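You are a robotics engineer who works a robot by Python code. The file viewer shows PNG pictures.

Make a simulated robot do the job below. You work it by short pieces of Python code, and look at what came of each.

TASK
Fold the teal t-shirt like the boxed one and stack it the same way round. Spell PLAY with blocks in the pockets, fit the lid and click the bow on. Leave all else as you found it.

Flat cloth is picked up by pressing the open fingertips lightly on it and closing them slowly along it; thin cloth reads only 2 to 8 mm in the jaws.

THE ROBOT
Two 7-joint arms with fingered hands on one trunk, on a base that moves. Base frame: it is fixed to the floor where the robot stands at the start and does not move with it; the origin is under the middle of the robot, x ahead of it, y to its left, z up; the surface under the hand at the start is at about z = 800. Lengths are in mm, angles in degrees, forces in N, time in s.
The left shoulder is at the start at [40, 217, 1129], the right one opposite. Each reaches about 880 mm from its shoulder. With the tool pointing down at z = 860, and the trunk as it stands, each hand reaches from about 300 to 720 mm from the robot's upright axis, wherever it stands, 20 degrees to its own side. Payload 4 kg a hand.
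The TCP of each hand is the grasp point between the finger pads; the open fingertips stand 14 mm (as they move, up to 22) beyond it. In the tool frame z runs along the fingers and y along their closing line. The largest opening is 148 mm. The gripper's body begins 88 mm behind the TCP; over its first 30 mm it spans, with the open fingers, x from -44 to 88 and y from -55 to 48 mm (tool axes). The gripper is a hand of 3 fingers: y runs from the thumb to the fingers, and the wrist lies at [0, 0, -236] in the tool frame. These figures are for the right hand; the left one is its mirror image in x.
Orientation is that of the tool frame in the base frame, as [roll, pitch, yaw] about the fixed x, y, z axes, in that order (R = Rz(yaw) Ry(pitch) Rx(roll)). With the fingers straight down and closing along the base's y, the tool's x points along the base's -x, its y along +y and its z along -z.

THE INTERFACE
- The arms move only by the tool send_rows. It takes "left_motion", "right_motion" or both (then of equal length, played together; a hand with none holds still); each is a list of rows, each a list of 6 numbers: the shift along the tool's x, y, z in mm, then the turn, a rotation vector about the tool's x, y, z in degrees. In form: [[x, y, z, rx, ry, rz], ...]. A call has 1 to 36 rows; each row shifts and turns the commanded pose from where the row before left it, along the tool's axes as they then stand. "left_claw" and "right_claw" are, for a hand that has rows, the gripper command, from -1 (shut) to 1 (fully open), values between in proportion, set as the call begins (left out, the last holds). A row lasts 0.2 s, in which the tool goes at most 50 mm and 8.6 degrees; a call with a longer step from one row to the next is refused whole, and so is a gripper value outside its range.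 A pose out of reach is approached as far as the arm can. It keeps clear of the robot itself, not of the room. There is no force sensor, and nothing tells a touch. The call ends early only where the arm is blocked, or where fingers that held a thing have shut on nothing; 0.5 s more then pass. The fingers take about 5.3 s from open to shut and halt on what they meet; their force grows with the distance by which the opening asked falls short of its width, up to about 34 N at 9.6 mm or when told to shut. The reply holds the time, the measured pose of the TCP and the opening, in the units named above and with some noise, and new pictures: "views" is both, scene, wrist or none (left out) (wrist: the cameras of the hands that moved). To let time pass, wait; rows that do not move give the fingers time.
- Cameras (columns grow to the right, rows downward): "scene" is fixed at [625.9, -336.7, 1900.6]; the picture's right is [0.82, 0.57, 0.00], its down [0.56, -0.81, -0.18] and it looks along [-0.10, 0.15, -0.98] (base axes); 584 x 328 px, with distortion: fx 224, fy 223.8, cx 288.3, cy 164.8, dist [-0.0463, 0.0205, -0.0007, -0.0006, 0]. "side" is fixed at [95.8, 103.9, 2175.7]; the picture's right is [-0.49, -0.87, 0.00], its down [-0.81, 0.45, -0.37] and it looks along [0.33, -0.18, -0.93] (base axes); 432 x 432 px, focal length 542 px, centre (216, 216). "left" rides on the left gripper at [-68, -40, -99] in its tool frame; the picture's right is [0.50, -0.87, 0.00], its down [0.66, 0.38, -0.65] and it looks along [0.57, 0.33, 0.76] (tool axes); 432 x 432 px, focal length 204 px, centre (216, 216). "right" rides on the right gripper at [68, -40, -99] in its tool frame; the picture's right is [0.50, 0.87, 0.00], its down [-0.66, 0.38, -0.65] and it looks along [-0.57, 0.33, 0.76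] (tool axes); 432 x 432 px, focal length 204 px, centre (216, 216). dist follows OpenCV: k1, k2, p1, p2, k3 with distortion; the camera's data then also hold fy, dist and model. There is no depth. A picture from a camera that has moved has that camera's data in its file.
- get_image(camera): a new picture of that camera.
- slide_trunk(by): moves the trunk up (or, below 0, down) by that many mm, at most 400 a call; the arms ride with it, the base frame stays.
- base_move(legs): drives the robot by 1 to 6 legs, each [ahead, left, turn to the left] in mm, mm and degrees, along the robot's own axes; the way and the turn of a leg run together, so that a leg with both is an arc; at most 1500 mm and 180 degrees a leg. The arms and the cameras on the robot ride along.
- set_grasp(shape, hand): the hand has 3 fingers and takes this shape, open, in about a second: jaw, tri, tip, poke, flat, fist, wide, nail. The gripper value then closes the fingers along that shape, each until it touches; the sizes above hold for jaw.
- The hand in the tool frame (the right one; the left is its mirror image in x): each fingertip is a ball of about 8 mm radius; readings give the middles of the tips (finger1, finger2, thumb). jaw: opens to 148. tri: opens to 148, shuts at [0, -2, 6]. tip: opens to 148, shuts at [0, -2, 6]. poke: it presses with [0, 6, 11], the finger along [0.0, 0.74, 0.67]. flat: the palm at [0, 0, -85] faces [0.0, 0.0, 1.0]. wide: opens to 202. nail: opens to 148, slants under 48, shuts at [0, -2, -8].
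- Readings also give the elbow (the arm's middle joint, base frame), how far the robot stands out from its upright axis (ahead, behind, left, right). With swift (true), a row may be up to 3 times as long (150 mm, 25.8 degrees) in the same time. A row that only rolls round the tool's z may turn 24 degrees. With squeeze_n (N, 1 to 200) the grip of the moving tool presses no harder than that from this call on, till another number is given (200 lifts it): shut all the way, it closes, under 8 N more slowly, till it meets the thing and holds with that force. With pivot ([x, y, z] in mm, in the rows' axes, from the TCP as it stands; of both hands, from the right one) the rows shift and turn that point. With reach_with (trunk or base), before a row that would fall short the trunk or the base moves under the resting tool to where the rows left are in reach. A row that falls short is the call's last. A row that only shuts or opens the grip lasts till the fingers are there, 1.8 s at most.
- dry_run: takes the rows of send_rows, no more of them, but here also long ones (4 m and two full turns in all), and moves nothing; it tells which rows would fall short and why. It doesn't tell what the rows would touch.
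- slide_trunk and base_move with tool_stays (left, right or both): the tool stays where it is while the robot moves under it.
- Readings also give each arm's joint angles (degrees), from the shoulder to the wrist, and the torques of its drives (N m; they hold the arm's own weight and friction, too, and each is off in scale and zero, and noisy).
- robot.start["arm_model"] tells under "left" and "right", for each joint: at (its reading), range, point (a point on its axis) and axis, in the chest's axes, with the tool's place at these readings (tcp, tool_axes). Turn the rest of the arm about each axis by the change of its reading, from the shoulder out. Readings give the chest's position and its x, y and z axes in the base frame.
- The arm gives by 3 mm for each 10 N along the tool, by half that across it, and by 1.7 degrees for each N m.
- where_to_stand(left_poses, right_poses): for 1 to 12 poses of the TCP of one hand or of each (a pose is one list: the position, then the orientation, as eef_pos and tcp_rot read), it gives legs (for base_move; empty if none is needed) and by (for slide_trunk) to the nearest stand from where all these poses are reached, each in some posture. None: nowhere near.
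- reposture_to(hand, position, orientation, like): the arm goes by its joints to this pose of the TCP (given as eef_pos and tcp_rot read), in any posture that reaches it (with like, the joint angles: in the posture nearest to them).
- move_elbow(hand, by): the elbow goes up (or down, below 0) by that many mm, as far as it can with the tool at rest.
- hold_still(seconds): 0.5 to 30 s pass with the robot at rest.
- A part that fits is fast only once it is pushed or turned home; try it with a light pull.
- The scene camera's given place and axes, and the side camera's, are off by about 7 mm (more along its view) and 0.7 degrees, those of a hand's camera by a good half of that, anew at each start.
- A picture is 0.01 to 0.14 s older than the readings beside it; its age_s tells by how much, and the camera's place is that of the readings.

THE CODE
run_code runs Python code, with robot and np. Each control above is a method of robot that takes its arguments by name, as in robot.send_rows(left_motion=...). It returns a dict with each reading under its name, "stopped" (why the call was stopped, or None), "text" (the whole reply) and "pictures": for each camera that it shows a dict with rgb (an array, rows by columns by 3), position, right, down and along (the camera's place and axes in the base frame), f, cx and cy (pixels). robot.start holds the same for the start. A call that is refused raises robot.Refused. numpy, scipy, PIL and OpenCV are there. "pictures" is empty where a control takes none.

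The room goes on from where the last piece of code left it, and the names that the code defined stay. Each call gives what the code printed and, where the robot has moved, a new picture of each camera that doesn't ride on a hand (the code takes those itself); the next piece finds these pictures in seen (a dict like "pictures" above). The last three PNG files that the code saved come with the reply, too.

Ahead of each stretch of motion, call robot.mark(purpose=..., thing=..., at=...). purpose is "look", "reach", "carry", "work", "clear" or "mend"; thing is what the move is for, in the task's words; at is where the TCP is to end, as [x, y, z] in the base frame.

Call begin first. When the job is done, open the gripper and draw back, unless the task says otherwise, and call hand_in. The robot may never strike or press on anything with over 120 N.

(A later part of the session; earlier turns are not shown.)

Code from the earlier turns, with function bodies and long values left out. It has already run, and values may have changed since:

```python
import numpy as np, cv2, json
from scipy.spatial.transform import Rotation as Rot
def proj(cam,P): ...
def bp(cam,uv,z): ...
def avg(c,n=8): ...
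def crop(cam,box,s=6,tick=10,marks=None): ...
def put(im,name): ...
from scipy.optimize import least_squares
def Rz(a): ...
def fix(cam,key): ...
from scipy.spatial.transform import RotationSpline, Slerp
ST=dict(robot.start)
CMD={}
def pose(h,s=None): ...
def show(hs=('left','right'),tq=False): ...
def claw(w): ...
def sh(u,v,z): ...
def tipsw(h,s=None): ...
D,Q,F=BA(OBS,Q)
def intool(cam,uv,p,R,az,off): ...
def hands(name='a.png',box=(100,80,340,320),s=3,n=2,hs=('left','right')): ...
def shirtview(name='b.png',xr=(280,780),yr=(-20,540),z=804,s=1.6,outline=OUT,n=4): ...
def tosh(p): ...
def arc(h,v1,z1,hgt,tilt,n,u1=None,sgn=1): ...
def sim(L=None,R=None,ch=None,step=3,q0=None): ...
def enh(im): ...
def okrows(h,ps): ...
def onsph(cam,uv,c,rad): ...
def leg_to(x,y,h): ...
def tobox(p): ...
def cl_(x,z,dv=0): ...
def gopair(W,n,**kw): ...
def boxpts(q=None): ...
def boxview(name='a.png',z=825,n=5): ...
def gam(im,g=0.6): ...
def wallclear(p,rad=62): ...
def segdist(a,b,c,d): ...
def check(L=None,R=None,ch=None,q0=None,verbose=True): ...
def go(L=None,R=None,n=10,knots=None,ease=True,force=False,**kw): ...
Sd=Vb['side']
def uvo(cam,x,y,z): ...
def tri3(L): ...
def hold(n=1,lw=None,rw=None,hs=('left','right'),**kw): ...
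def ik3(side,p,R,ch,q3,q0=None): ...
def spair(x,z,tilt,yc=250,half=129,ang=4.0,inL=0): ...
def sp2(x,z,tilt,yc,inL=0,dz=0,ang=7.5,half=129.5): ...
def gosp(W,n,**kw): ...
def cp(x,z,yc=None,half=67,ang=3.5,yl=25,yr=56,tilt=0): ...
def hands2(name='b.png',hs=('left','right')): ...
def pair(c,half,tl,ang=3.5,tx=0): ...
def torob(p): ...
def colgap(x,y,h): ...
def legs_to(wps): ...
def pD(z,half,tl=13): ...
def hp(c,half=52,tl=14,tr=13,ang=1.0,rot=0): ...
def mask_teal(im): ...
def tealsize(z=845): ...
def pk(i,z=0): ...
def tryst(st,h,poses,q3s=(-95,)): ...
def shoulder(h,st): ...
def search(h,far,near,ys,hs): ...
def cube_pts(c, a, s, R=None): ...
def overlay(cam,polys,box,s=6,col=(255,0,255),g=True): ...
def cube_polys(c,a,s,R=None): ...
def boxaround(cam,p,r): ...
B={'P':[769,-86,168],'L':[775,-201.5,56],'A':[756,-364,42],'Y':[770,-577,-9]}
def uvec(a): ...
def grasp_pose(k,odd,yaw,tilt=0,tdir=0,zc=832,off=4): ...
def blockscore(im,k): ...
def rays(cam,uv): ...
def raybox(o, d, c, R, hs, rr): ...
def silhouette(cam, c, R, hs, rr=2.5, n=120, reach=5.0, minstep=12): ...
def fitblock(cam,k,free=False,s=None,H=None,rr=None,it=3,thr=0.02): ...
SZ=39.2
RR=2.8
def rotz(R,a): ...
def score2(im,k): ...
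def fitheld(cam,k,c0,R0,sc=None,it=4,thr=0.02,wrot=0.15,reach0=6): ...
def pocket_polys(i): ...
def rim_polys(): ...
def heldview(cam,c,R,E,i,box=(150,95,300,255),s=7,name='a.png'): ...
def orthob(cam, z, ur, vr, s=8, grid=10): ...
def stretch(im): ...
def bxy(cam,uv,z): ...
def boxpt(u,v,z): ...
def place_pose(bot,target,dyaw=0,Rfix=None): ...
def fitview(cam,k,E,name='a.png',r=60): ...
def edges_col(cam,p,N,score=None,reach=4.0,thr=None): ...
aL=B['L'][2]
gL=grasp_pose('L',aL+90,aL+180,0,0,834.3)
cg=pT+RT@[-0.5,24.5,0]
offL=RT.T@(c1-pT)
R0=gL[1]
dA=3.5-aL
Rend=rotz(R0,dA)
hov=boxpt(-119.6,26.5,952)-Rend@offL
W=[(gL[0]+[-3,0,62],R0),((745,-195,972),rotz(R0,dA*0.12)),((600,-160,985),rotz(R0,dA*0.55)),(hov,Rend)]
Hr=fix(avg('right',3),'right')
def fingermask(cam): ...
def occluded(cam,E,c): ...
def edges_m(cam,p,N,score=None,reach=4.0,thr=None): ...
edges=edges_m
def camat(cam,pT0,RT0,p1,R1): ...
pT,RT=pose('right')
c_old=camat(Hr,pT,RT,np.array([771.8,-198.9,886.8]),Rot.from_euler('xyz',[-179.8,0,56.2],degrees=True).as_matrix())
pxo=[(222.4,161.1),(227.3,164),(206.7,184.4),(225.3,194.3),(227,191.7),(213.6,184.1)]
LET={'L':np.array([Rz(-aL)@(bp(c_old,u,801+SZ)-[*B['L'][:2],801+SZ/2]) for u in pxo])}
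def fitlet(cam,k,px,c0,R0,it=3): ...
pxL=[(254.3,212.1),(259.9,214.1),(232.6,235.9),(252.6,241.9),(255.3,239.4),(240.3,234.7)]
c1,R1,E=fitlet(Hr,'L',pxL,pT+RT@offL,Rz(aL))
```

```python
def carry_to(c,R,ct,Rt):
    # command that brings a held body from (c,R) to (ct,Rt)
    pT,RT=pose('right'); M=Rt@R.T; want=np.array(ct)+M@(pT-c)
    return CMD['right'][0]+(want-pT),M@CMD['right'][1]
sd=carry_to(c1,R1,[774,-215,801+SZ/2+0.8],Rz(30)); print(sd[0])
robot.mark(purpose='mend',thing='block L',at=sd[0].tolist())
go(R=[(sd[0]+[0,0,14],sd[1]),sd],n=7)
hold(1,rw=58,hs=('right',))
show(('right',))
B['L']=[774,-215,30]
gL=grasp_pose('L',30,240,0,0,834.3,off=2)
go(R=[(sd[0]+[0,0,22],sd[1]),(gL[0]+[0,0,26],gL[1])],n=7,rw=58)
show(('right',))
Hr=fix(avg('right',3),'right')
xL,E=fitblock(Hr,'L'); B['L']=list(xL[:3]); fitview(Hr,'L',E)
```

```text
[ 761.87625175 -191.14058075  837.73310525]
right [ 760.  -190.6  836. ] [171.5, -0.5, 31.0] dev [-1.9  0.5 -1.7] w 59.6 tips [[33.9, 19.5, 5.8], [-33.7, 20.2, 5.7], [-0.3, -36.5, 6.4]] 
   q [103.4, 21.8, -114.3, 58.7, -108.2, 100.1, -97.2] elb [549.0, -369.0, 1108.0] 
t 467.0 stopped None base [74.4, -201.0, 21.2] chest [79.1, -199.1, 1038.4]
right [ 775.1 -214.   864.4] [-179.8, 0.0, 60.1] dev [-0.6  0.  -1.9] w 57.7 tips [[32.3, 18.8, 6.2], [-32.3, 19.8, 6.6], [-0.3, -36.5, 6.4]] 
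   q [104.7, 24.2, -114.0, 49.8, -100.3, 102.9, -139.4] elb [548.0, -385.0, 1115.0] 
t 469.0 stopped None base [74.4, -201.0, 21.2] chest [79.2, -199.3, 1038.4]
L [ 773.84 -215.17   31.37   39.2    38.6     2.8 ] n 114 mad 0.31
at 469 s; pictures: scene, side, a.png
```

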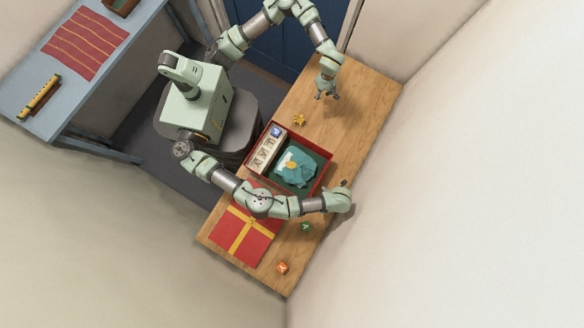

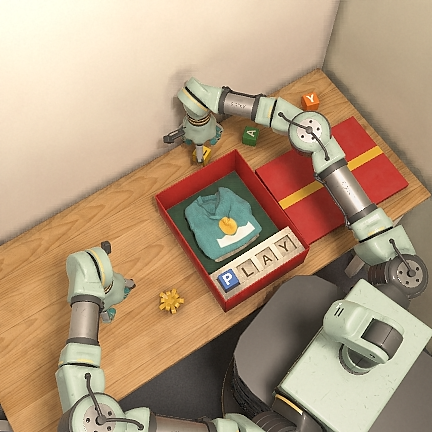

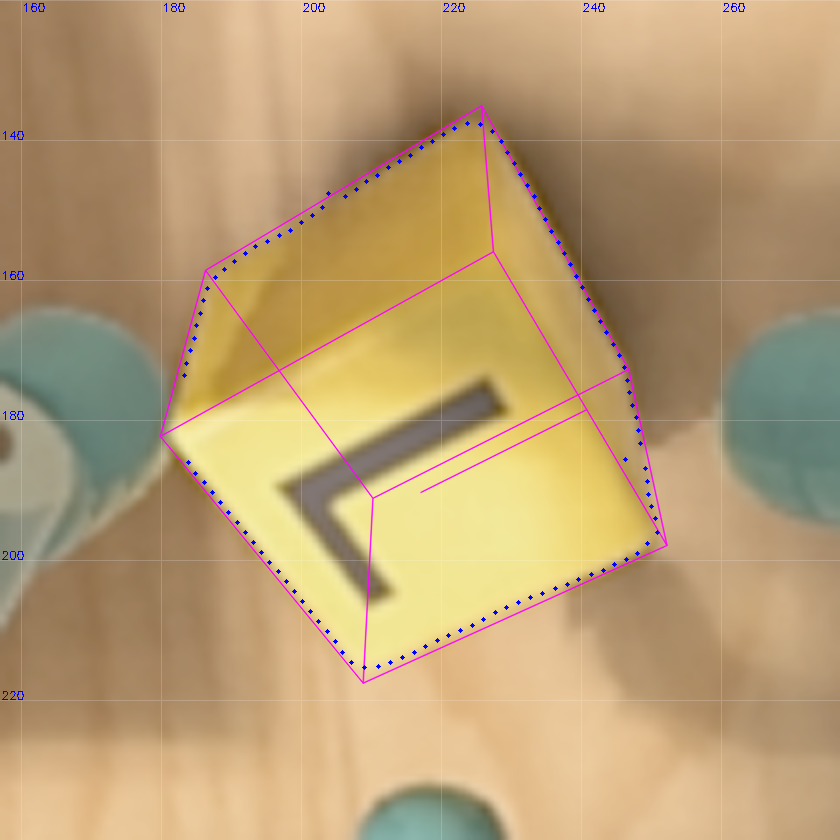

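```python
aL=B['L'][2]
gL=grasp_pose('L',aL,aL+210,0,0,834.5,off=4)
robot.mark(purpose='reach',thing='block L',at=gL[0].tolist())
go(R=[(gL[0]+[0.6,0,0],gL[1])],n=4,rw=58)
hold(1,rw=0,hs=('right',),squeeze_n=15)
show(('right',)); tw=tipsw('right'); print(tw)
Hr=fix(avg('right',3),'right')
c1,R1,E=fitheld(Hr,'L',[*B['L'][:2],801+SZ/2],Rz(aL),wrot=0.5,reach0=9)
heldview(Hr,c1,R1,E,1,box=(145,120,295,280)); print((tw-c1)@R1)
```

```text
right [ 776.4 -212.8  838.2] [-179.6, 0.1, 61.3] dev [-1.5  0.3 -2.3] w 39.8 tips [[14.6, 8.6, 4.4], [-23.4, 16.2, 5.0], [0.2, -28.9, 5.7]] 
   q [102.0, 24.1, -113.5, 49.4, -100.3, 100.4, -139.5] elb [551.0, -383.0, 1099.0] 
t 472.2 stopped None base [74.4, -201.0, 21.2] chest [79.2, -199.3, 1038.4]
[[ 790.9238437  -204.11558341  833.71459339]
 [ 779.33730549 -241.09568471  833.1278739 ]
 [ 751.10762551 -198.73575763  832.70155664]]
L centre [ 770.1 -216.4  822.9] rpy [-2.4 -3.5 33.7] n 66 mad 0.12
[[ 24.73497003  -1.75819014   9.29586688]
 [ -5.39211168 -26.13915934   9.51332587]
 [ -5.42227863  24.73765514  11.24792636]]
at 472 s; pictures: scene, side, a.png
```

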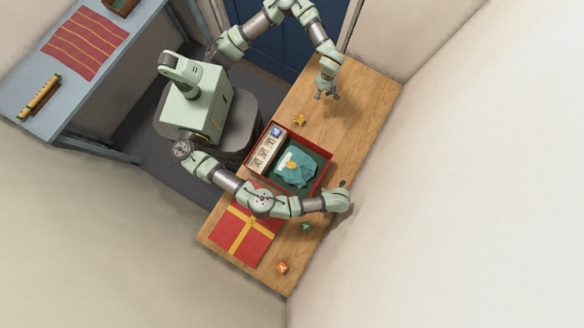

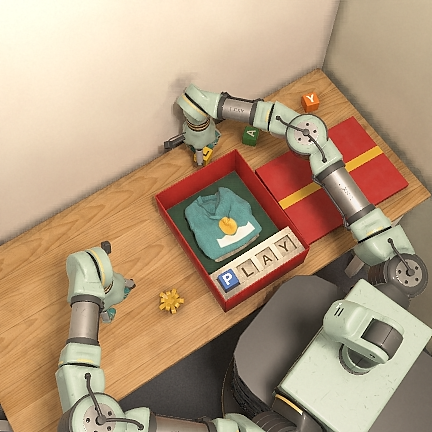

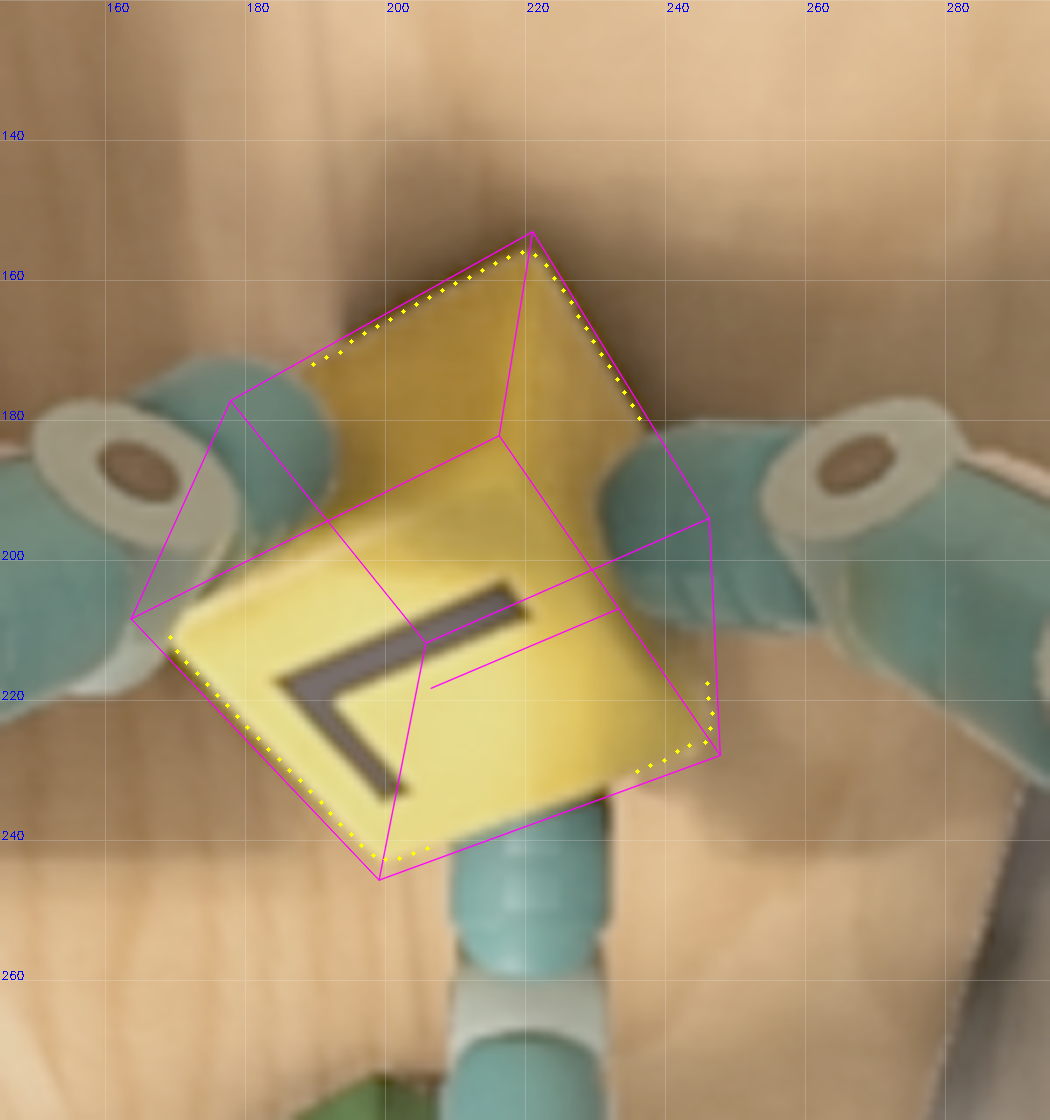

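```python
pT,RT=pose('right'); offL=RT.T@(c1-pT)
R0=gL[1]; dA=3.5-32.8; Rend=rotz(R0,dA)
hov=boxpt(-119.6,26.3,940)-Rend@offL
W=[(gL[0]+[-5,0,65],R0),((745,-205,972),rotz(R0,dA*0.12)),((590,-170,985),rotz(R0,dA*0.6)),(hov+[8,0,22],Rend),(hov,Rend)]
robot.mark(purpose='carry',thing='block L',at=(hov-[0,0,36]).tolist())
go(R=W,n=21)
show(('right',)); tw=tipsw('right'); print(tw)
Hr=fix(avg('right',4),'right')
pT,RT=pose('right')
c1,R1,E=fitheld(Hr,'L',pT+RT@offL,Rz(3.5),wrot=0.3)
heldview(Hr,c1,R1,E,1,box=(145,100,295,260)); print((tw-c1)@R1)
put(stretch(orthob(Hr,885,(-170,-70),(-60,100),8)),'b.png')
```

```text
right [ 409.6 -146.1  954.7] [-179.7, 0.5, 32.3] dev [-1.  -1.  -0.7] w 39.2 tips [[14.6, 9.1, 5.4], [-24.8, 15.2, 4.9], [0.2, -28.9, 5.7]] 
   q [116.5, 25.9, -88.2, 124.9, -95.9, 105.4, -35.9] elb [522.0, -403.0, 1192.0] 
t 477.6 stopped None base [74.4, -201.0, 21.2] chest [78.3, -199.2, 1037.6]
[[ 426.74760177 -145.99203317  949.12522676]
 [ 396.70990967 -172.20077092  949.9370882 ]
 [ 394.26959933 -121.56604802  949.14986346]]
L centre [ 401.5 -146.1  939.1] rpy [-4.4 -2.4  4.3] n 70 mad 0.08
[[ 25.59541265  -2.44219576   8.76203556]
 [ -6.24519306 -26.44041933   9.04680437]
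 [ -4.95104121  24.14984665  12.11277228]]
at 478 s; pictures: scene, side, a.png, b.png
```

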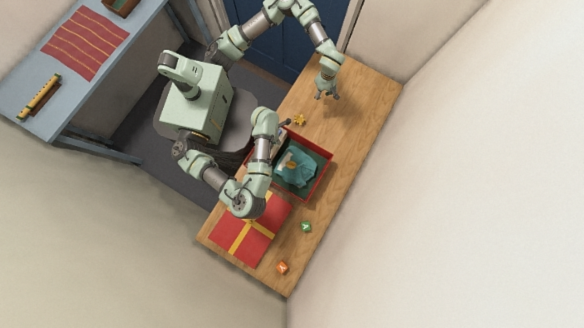

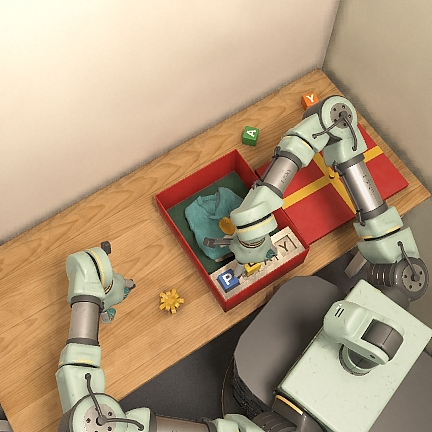

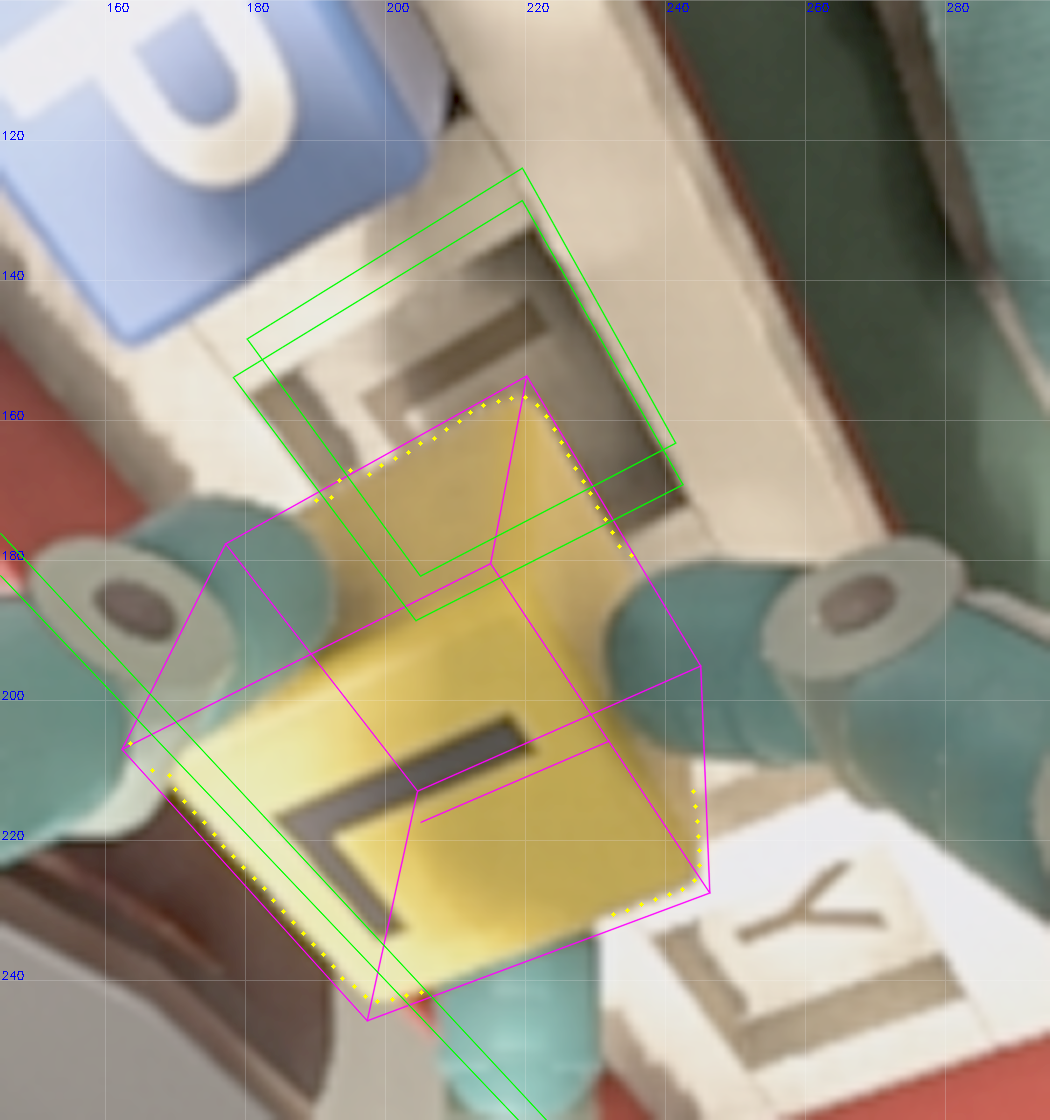

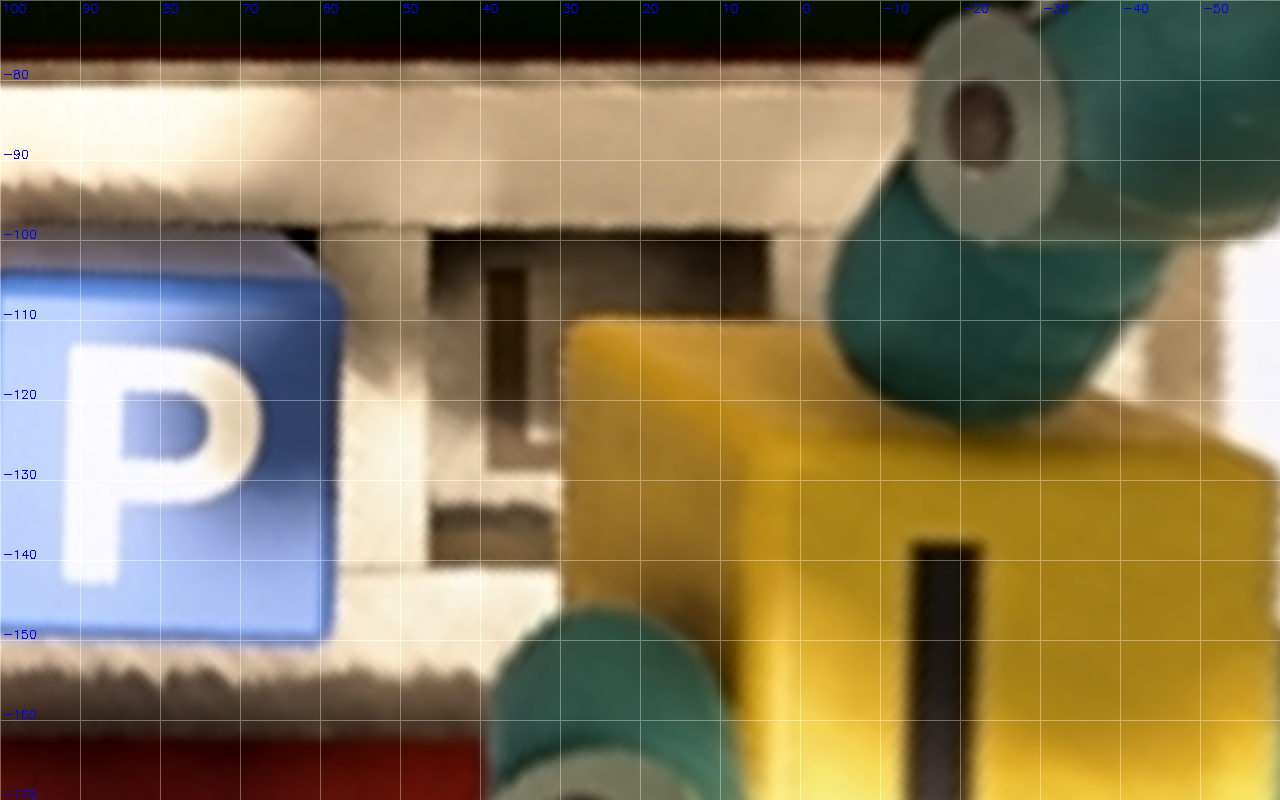

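```python
pxL=[(218,201.7),(221.7,207.1),(184,216.7),(200,234.3),(203.3,232.6),(192.6,219.6)]
c2,R2,E=fitlet(Hr,'L',pxL,c1,Rz(3.5)); print((tw-c2)@R2)
def mixR(Ra,Rb,f): return Slerp([0,1],Rot.from_matrix([Ra,Rb]))(f).as_matrix()
bot=0.5*((c1-R1@[0,0,SZ/2])+(c2-R2@[0,0,SZ/2])); print(c1-R1@[0,0,SZ/2],c2-R2@[0,0,SZ/2])
Rm=mixR(mixR(R1,R2,0.7),Rz(3.7),0.3)
tg=boxpt(-119.6,25.3,888)
pp=carry_to(bot,Rm,tg,Rz(3.55)); print(pp[0])
robot.mark(purpose='carry',thing='block L',at=pp[0].tolist())
go(R=[(pp[0]+[0,0,16],pp[1]),pp],n=7)
show(('right',)); tw=tipsw('right'); print(np.array([tobox(t) for t in tw]))
Hr=fix(avg('right',4),'right')
c1,R1,E=fitlet(Hr,'L',pxL,tg+[0,0,SZ/2],Rz(3.5)); print(tobox(c1-R1@[0,0,SZ/2]))
heldview(Hr,c1,R1,E,1,box=(145,110,295,270))
put(stretch(orthob(Hr,885,(-160,-80),(-20,70),12)),'b.png')
```

```text
L centre [ 401.7 -145.4  939.5] yaw 2.0 up [-0.009 -0.007  1.   ] tilt 0.7 let res 0.14 n 70
[[ 25.09272382  -1.36765839   9.36993659]
 [ -5.8448575  -26.48910351  10.63447496]
 [ -6.49917051  24.19371388   9.50580476]]
[ 402.40270579 -147.55546671  919.62308708] [ 401.87856432 -145.30537901  919.93906588]
[ 412.43437033 -145.1109318   923.48698107]
right [ 411.6 -146.1  922.8] [-178.8, 0.6, 32.8] dev [-0.8 -1.  -0.7] w 39.2 tips [[14.6, 9.1, 5.4], [-24.8, 15.2, 4.9], [0.2, -28.9, 5.7]] 
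   q [112.6, 26.6, -89.9, 127.4, -99.2, 102.2, -33.5] elb [531.0, -404.0, 1169.0] 
t 479.3 stopped None base [74.4, -201.0, 21.2] chest [78.4, -199.2, 1037.6]
[[-9.44312733e+01  2.41155273e+01  9.17058027e+02]
 [-1.25815125e+02 -4.66134486e-01  9.17842736e+02]
 [-1.25558890e+02  5.02326355e+01  9.17704671e+02]]
L centre [ 404.1 -144.3  908.8] yaw 2.5 up [ 0.    -0.034  0.999] tilt 1.9 let res 0.16 n 72
[-118.79407552   27.81156883  889.20583354]
at 479 s; pictures: scene, side, a.png, b.png
```

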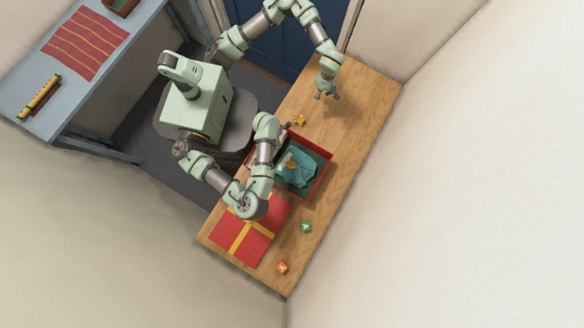

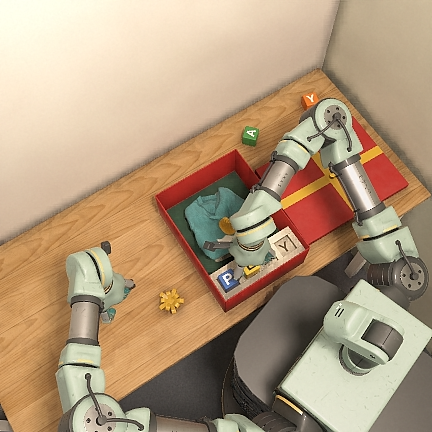

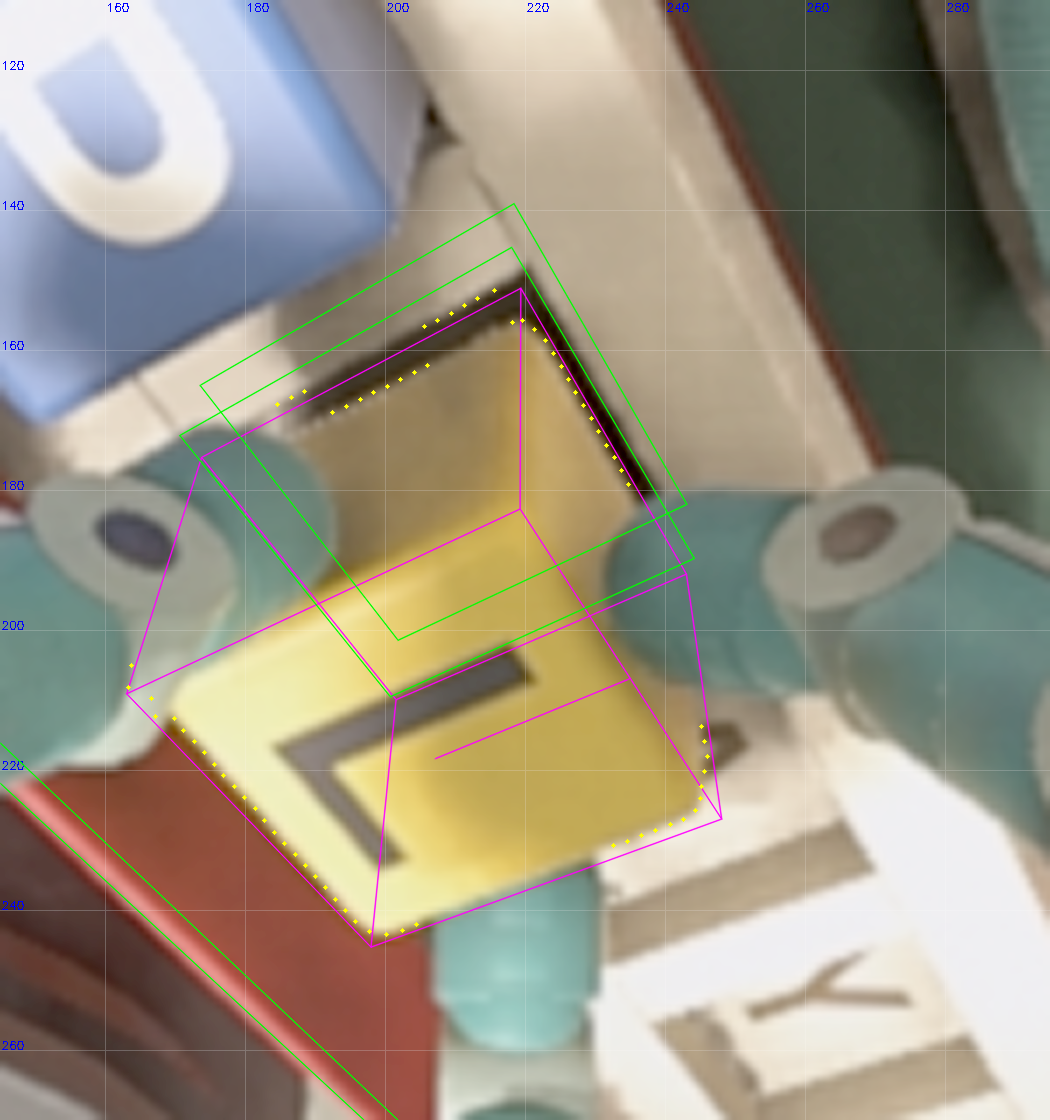

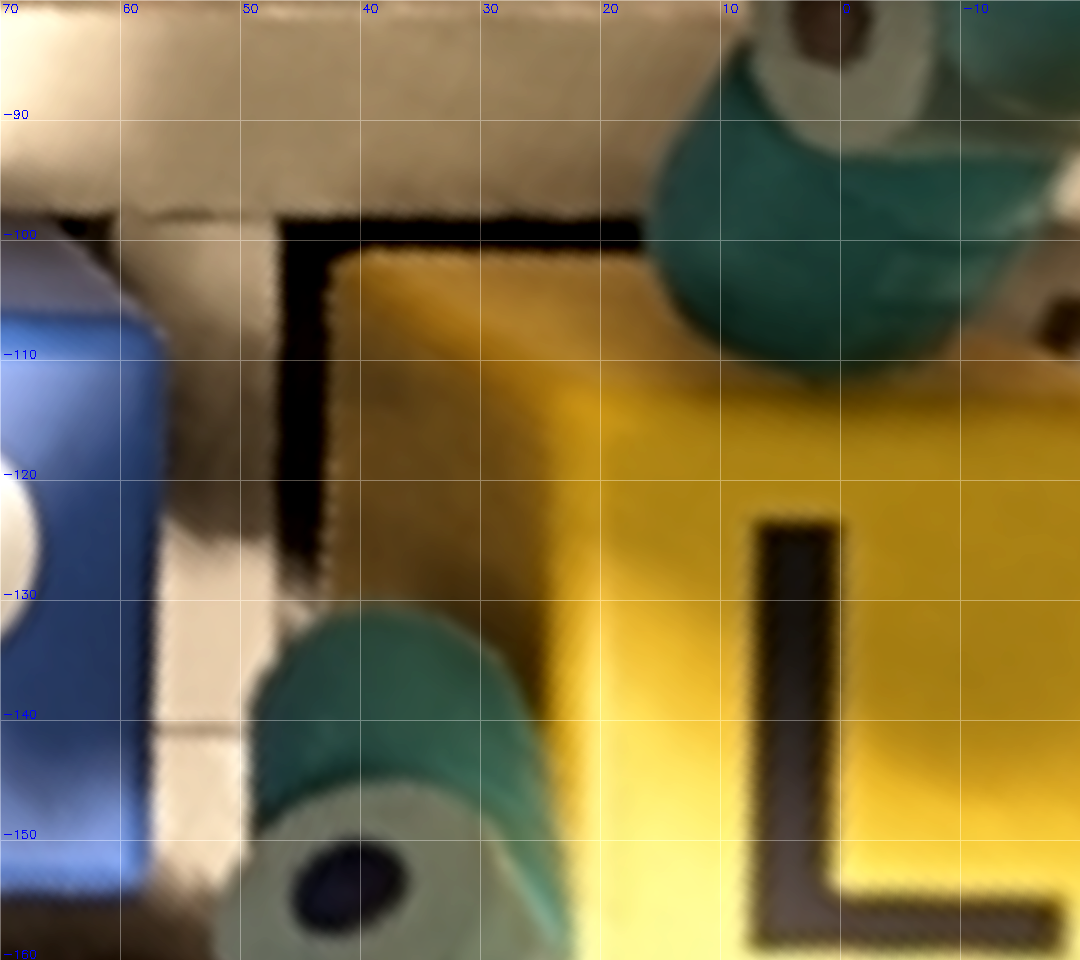

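```python
import inspect
show(('left','right'))
print(B); print(Q)
```

```text
left [477.7 177.3 949.8] [-180.0, 0.0, -179.8] dev [ 0.5  0.2 -0.2] w 30.8 tips [[-20.6, 11.6, 5.9], [19.3, 11.9, 6.1], [-0.1, -24.7, 6.4]] 
   q [126.7, 33.8, -121.0, 92.9, -90.1, 97.3, -91.9] elb [215.0, 279.0, 1216.0] 
right [ 411.6 -146.1  922.8] [-178.8, 0.6, 32.8] dev [-0.8 -1.  -0.7] w 39.2 tips [[14.6, 9.1, 5.4], [-24.8, 15.2, 4.9], [0.2, -28.9, 5.7]] 
   q [112.6, 26.6, -89.9, 127.4, -99.2, 102.2, -33.5] elb [531.0, -404.0, 1169.0] 
t 479.3 stopped None base [74.4, -201.0, 21.2] chest [78.4, -199.2, 1037.6]
{'P': [np.float64(769.3753953311051), np.float64(-87.10093405100378), np.float64(167.86368218200914)], 'L': [np.float64(773.8367937589404), np.float64(-215.17456469186732), np.float64(31.36812472410801)], 'A': [756, -364, 42], 'Y': [770, -577, -9]}
{'zt': np.float64(800.88066722108), 'bx': np.float64(524.4313015211177), 'by': np.float64(-164.00612036741742), 'ba': np.float64(3.5449794285639578), 'bL': np.float64(326.1015354329654), 'bW': np.float64(246.1119555932802), 'bH': np.float64(119.67689499236498), 'bt': np.float64(3.7908765140137772), 'bf': np.float64(4.674330589143699), 'lx': np.float64(534.6939500309835), 'ly': np.float64(-493.54654960522697), 'la': np.float64(1.9722952884100433), 'lL': np.float64(257.84759059614186), 'lW': np.float64(338.01974485761093), 'lH': np.float64(20.25654821286707), 'rw': np.float64(25.98068865224529), 'pu': np.float64(-119.87113427478167), 'pv': np.float64(-0.29245440811855117), 'pp': np.float64(56.850290763400956), 'ps': np.float64(42.373760087999436), 'pz': np.float64(83.88254349067225)}
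at 479 s; pictures: none, as the robot has not moved
```

```python
robot.mark(purpose='carry',thing='block L',at=[411.6,-146.1,920])
p,R=CMD['right']
go(R=[(p+[0,0,-2.6],R)],n=2)
show(('right',))
print([tobox(t).round(1) for t in tipsw('right')])
Hr=robot.get_image(camera='right')['pictures']['right']
a=orthob(Hr,885,(-160,-70),(-20,110),7)
put(a,'a.png')
put(crop(Hr,(130,80,330,280),5),'b.png')
```

```text
right [ 411.5 -145.7  921.6] [-178.8, 0.6, 32.8] dev [-0.9 -0.6  0.7] w 39.3 tips [[15.7, 7.7, 5.3], [-24.0, 14.0, 3.5], [0.2, -28.9, 5.7]] 
   q [112.4, 26.4, -90.0, 127.3, -99.3, 102.1, -33.5] elb [532.0, -403.0, 1168.0] 
t 480.2 stopped None base [74.4, -201.0, 21.2] chest [78.1, -199.2, 1037.7]
[array([-94.2,  26.3, 916. ]), array([-125.8,    1.4,  918.1]), array([-125.6,   50.6,  916.5])]
at 480 s; pictures: scene, side, a.png, b.png
```

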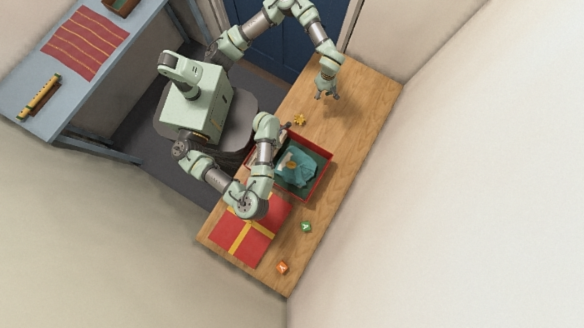

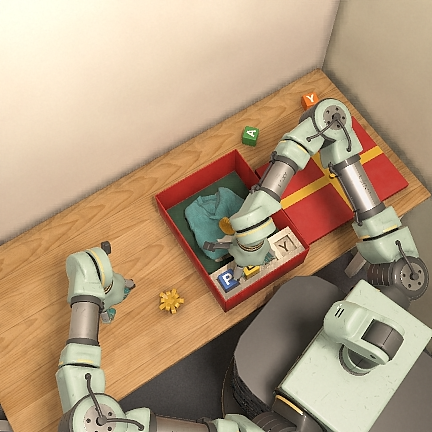

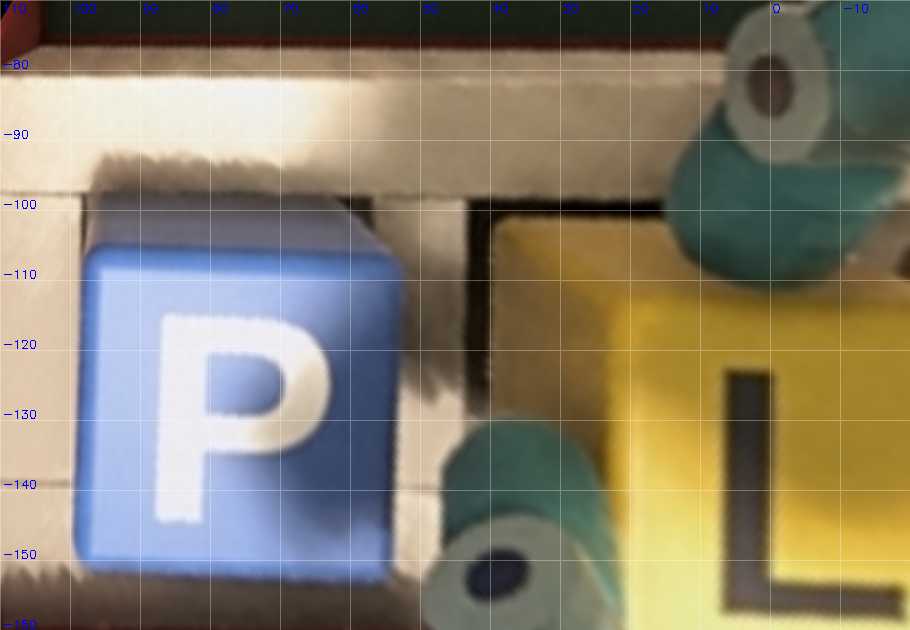

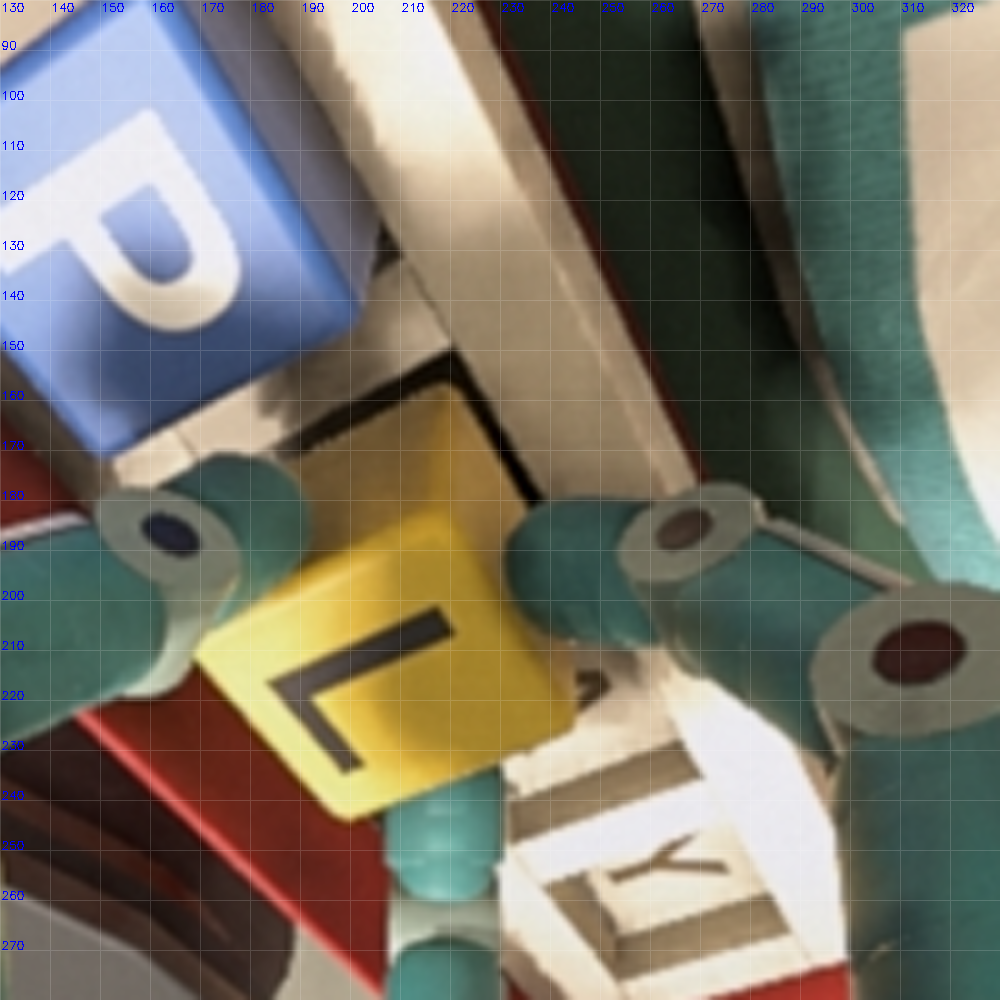

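```python
names=[k for k,v in globals().items() if isinstance(v,dict) and 'rgb' in v]
for k in names:
    v=globals()[k]; print(k,v['rgb'].shape,np.round(v['position'],1), v.get('age_s'))
print(D)
H2=robot.get_image(camera='right')
print(H2['text'][:1500])
```

```text
v (432, 432, 3) [  95.8  103.9 2175.7] 0.052
S (432, 432, 3) [  98.6  103.7 2171.7] 0.038
cl (432, 432, 3) [ 631.1  351.1 1014.7] 0.046
cr (432, 432, 3) [ 568.   106.1 1001.3] 0.026
pl (432, 432, 3) [ 659.1  -16.5 1079.8] 0.053
pr (432, 432, 3) [ 616.  -380.1 1071.2] 0.036
Vs (432, 432, 3) [  98.6  103.7 2171.7] 0.04
Hr (432, 432, 3) [ 449.4  -76.7 1020.1] 0.028
Hl (432, 432, 3) [ 546.8  139.  1047.5] 0.053
cam (432, 432, 3) [  98.6  103.7 2171.7] 0.039
Sd (432, 432, 3) [  98.6  103.7 2171.7] 0.039
Hprev (432, 432, 3) [425.6  72.4 969.9] 0.051
A (432, 432, 3) [399.9 132.5 988.4] 0.047
clf (432, 432, 3) [ 632.7  349.1 1015. ] 0.044
crf (432, 432, 3) [ 570.5  102.6 1005.3] 0.026
V1r (432, 432, 3) [ 570.5  102.6 1005.3] 0.026
V1l (432, 432, 3) [ 632.7  349.1 1015. ] 0.044
V2r (432, 432, 3) [588.4  57.6 937.1] 0.035
V3r (432, 432, 3) [562.8  78.3 892.2] 0.043
V4r (432, 432, 3) [597.3 102.8 915.8] 0.024
H0 (432, 432, 3) [610.5 113.6 902.1] 0.032
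Vc (328, 584, 3) [ 628.2 -334.1 1898.7] 0.037
Hr2 (432, 432, 3) [ 629.4 -295.5  985.5] 0.055
Vs0 (432, 432, 3) [  98.6  103.7 2171.7] 0.04
Hl2 (432, 432, 3) [ 547.3  139.1 1047.9] 0.026
c_old (432, 432, 3) [ 776.  -116.1  988.9] 0.035
{'side': array([-1.21256549, -0.88144039,  4.64364662,  0.37024413, -0.43140986,
        0.31608628]), 'scene': array([ 3.34289571, -0.45425503,  2.02443358, -0.09705254,  0.55111585,
        0.26050985]), 'left': array([-1.43513603, -1.92814035,  0.75302634,  0.25848787, -0.36766305,
       -0.15581514]), 'right': array([-1.54192755e+00, -8.70966364e-01, -5.59431747e+00,  7.88008652e-02,
       -2.41100582e-03, -3.64519297e-01])}
taken
at 480 s; pictures: none, as the robot has not moved
```

```python
Sn=fix(avg('side',6),'side')
a=crop(Sd,(145,140,315,320),5); b=crop(Sn,(145,140,315,320),5)
put(np.hstack([a,b]),'a.png')
def shift(a,b,box):
    x0,y0,x1,y1=box
    g=lambda c:cv2.cvtColor(c['rgb'],cv2.COLOR_RGB2GRAY).astype(np.float32)[y0:y1,x0:x1]
    W=np.eye(2,3,dtype=np.float32); A_,B_=g(a),g(b)
    cc,W=cv2.findTransformECC(A_,B_,W,cv2.MOTION_TRANSLATION,(3,100,1e-5),None,1); return W[:,2].round(2),round(cc,3)
for nm,bx_ in dict(farL=(148,185,175,215),nearL=(212,290,240,318),farR=(222,143,245,165),bow=(155,285,190,318)).items():
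    for r in('Sd','Vs','Vs0','S'):
        try: print(nm,r,shift(globals()[r],Sn,bx_))
        except Exception as e: print(nm,r,'x')
H2=avg('right',4)
print(H2['position'],Hr['position'])
put(orthob(H2,885,(-170,-70),(-120,125),5),'b.png')
```

```text
farL Sd x
farL Vs (array([-4.27, 13.13], dtype=float32), 0.721)
farL Vs0 (array([-4.27, 13.13], dtype=float32), 0.721)
farL S (array([1.65, 1.7 ], dtype=float32), 0.822)
nearL Sd (array([0.12, 0.2 ], dtype=float32), 0.919)
nearL Vs (array([0.08, 0.08], dtype=float32), 0.892)
nearL Vs0 (array([0.08, 0.08], dtype=float32), 0.892)
nearL S (array([-5.01, -2.5 ], dtype=float32), 0.478)
farR Sd (array([0.02, 0.02], dtype=float32), 0.995)
farR Vs (array([ 0.12, -0.39], dtype=float32), 0.613)
farR Vs0 (array([ 0.12, -0.39], dtype=float32), 0.613)
farR S (array([0.02, 0.01], dtype=float32), 0.992)
bow Sd (array([1.16, 0.22], dtype=float32), 0.816)
bow Vs (array([-0.03, -0.  ], dtype=float32), 0.972)
bow Vs0 (array([-0.03, -0.  ], dtype=float32), 0.972)
bow S (array([-0.03,  0.  ], dtype=float32), 0.991)
[ 449.4  -76.7 1020.1] [ 449.4  -76.7 1020.1]
at 480 s; pictures: a.png, b.png
```

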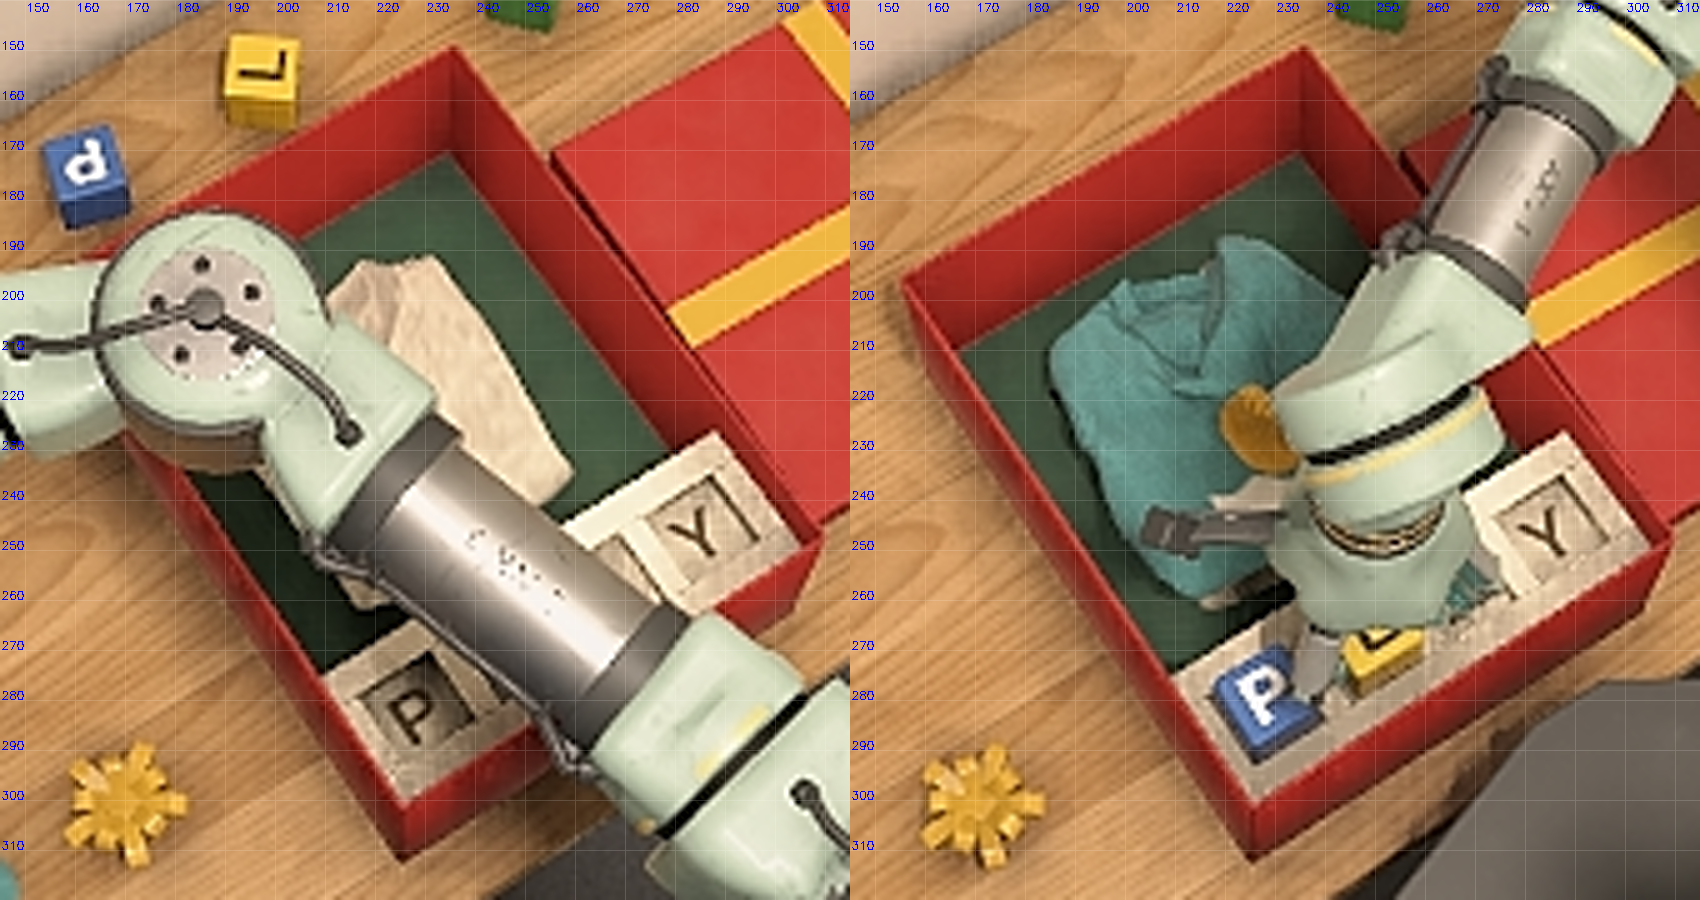

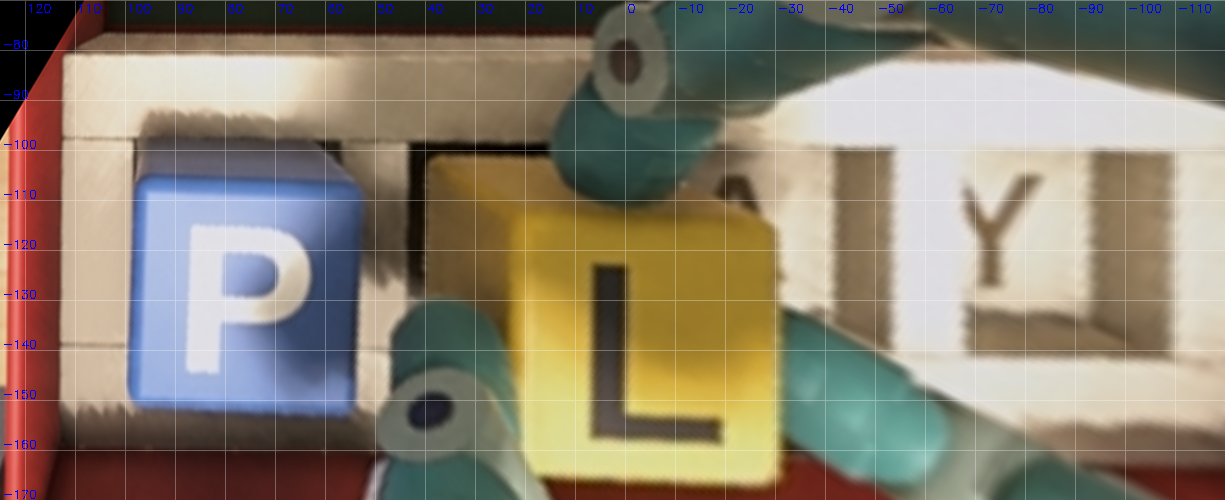

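```python
Hr=fix(H2,'right')
put(orthob(Hr,885,(-170,-70),(-40,110),7),'a.png')
pT,RT=pose('right')
c0=boxpt(-119.6,25.4,885+19.6)
c,Rb,E=fitheld(Hr,'L',c0,Rz(3.5))
print(tobox(c).round(1))
print(LET)
put(crop(Hr,(160,140,260,255),9),'b.png')
```

```text
L centre [ 403.7 -144.7  907.6] rpy [-3.9 -0.7  4.3] n 69 mad 0.1
[-119.3   26.7  907.6]
{'L': array([[ 12.65007388,   8.43595693,  19.6       ],
       [ 12.62825773,   3.82162695,  19.6       ],
       [-12.22563136,   8.30081689,  19.6       ],
       [-12.36731816, -10.70624205,  19.6       ],
       [ -9.28967935, -10.4602373 ,  19.6       ],
       [ -8.87173185,   3.46993974,  19.6       ]])}
at 480 s; pictures: a.png, b.png
```

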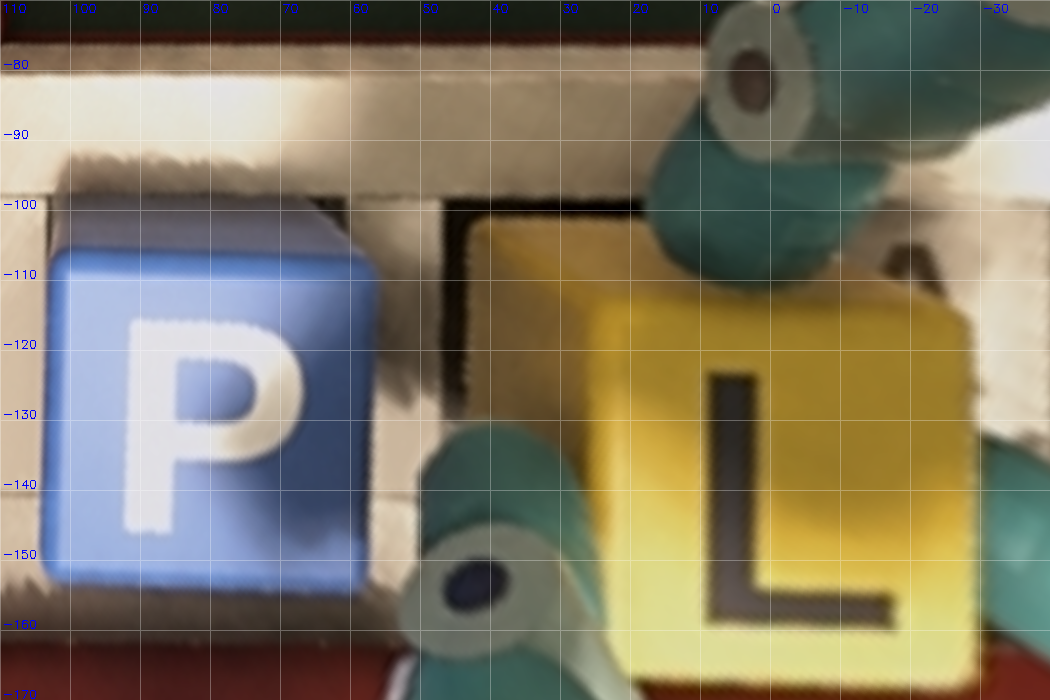

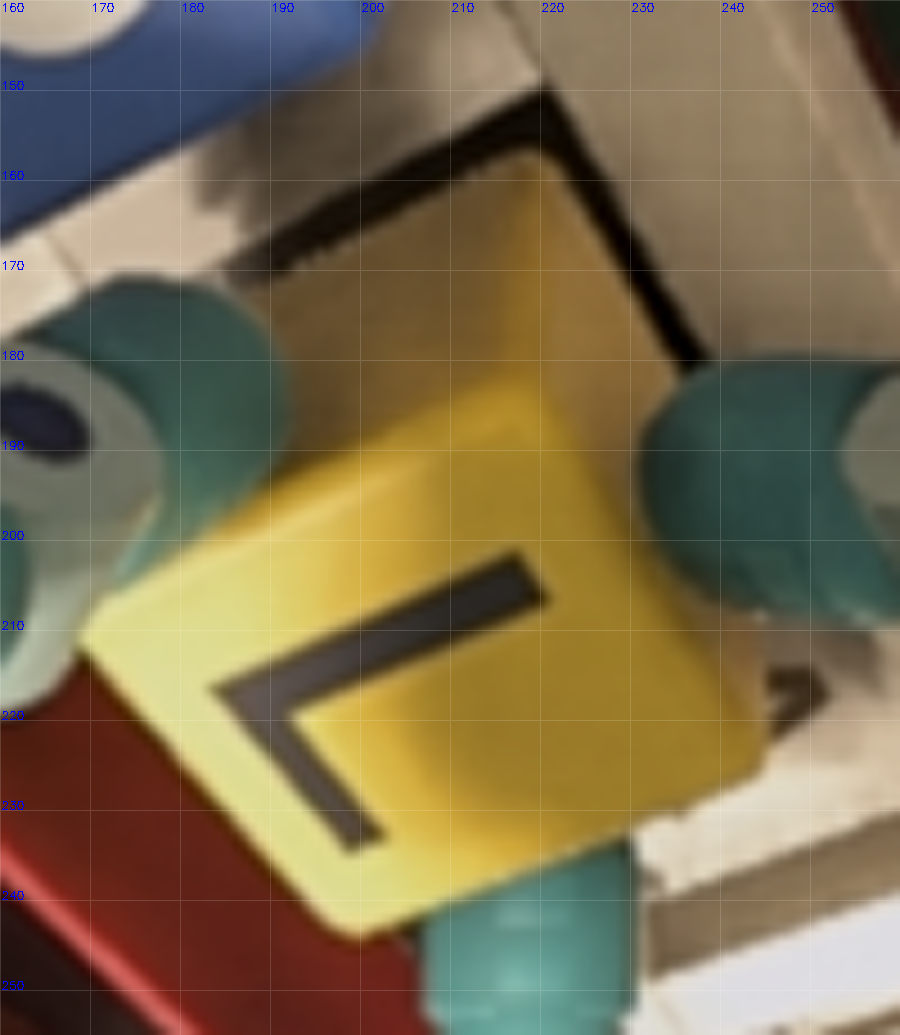

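```python
px=np.array([(517,550),(550,601),(208,690),(350,856),(388,836),(289,716)])/9+[160,140]
c,Rb,E=fitlet(Hr,'L',px,c,Rb); print(tobox(c).round(1), tobox(c-19.6*Rb[:,2]).round(1))
c,Rb,E=fitlet(Hr,'L',px-0.5,c,Rb); print(tobox(c).round(1), tobox(c-19.6*Rb[:,2]).round(1))
```

```text
L centre [ 403.5 -145.1  907.2] yaw 2.7 up [-0.005  0.029  1.   ] tilt 1.7 let res 0.21 n 69
[-119.6   26.3  907.2] [-119.5   25.8  887.6]
L centre [ 404.4 -141.9  909.3] yaw 2.6 up [ 0.003 -0.029  1.   ] tilt 1.7 let res 0.23 n 73
[-118.5   29.4  909.3] [-118.5   30.   889.7]
at 480 s; pictures: none, as the robot has not moved
```

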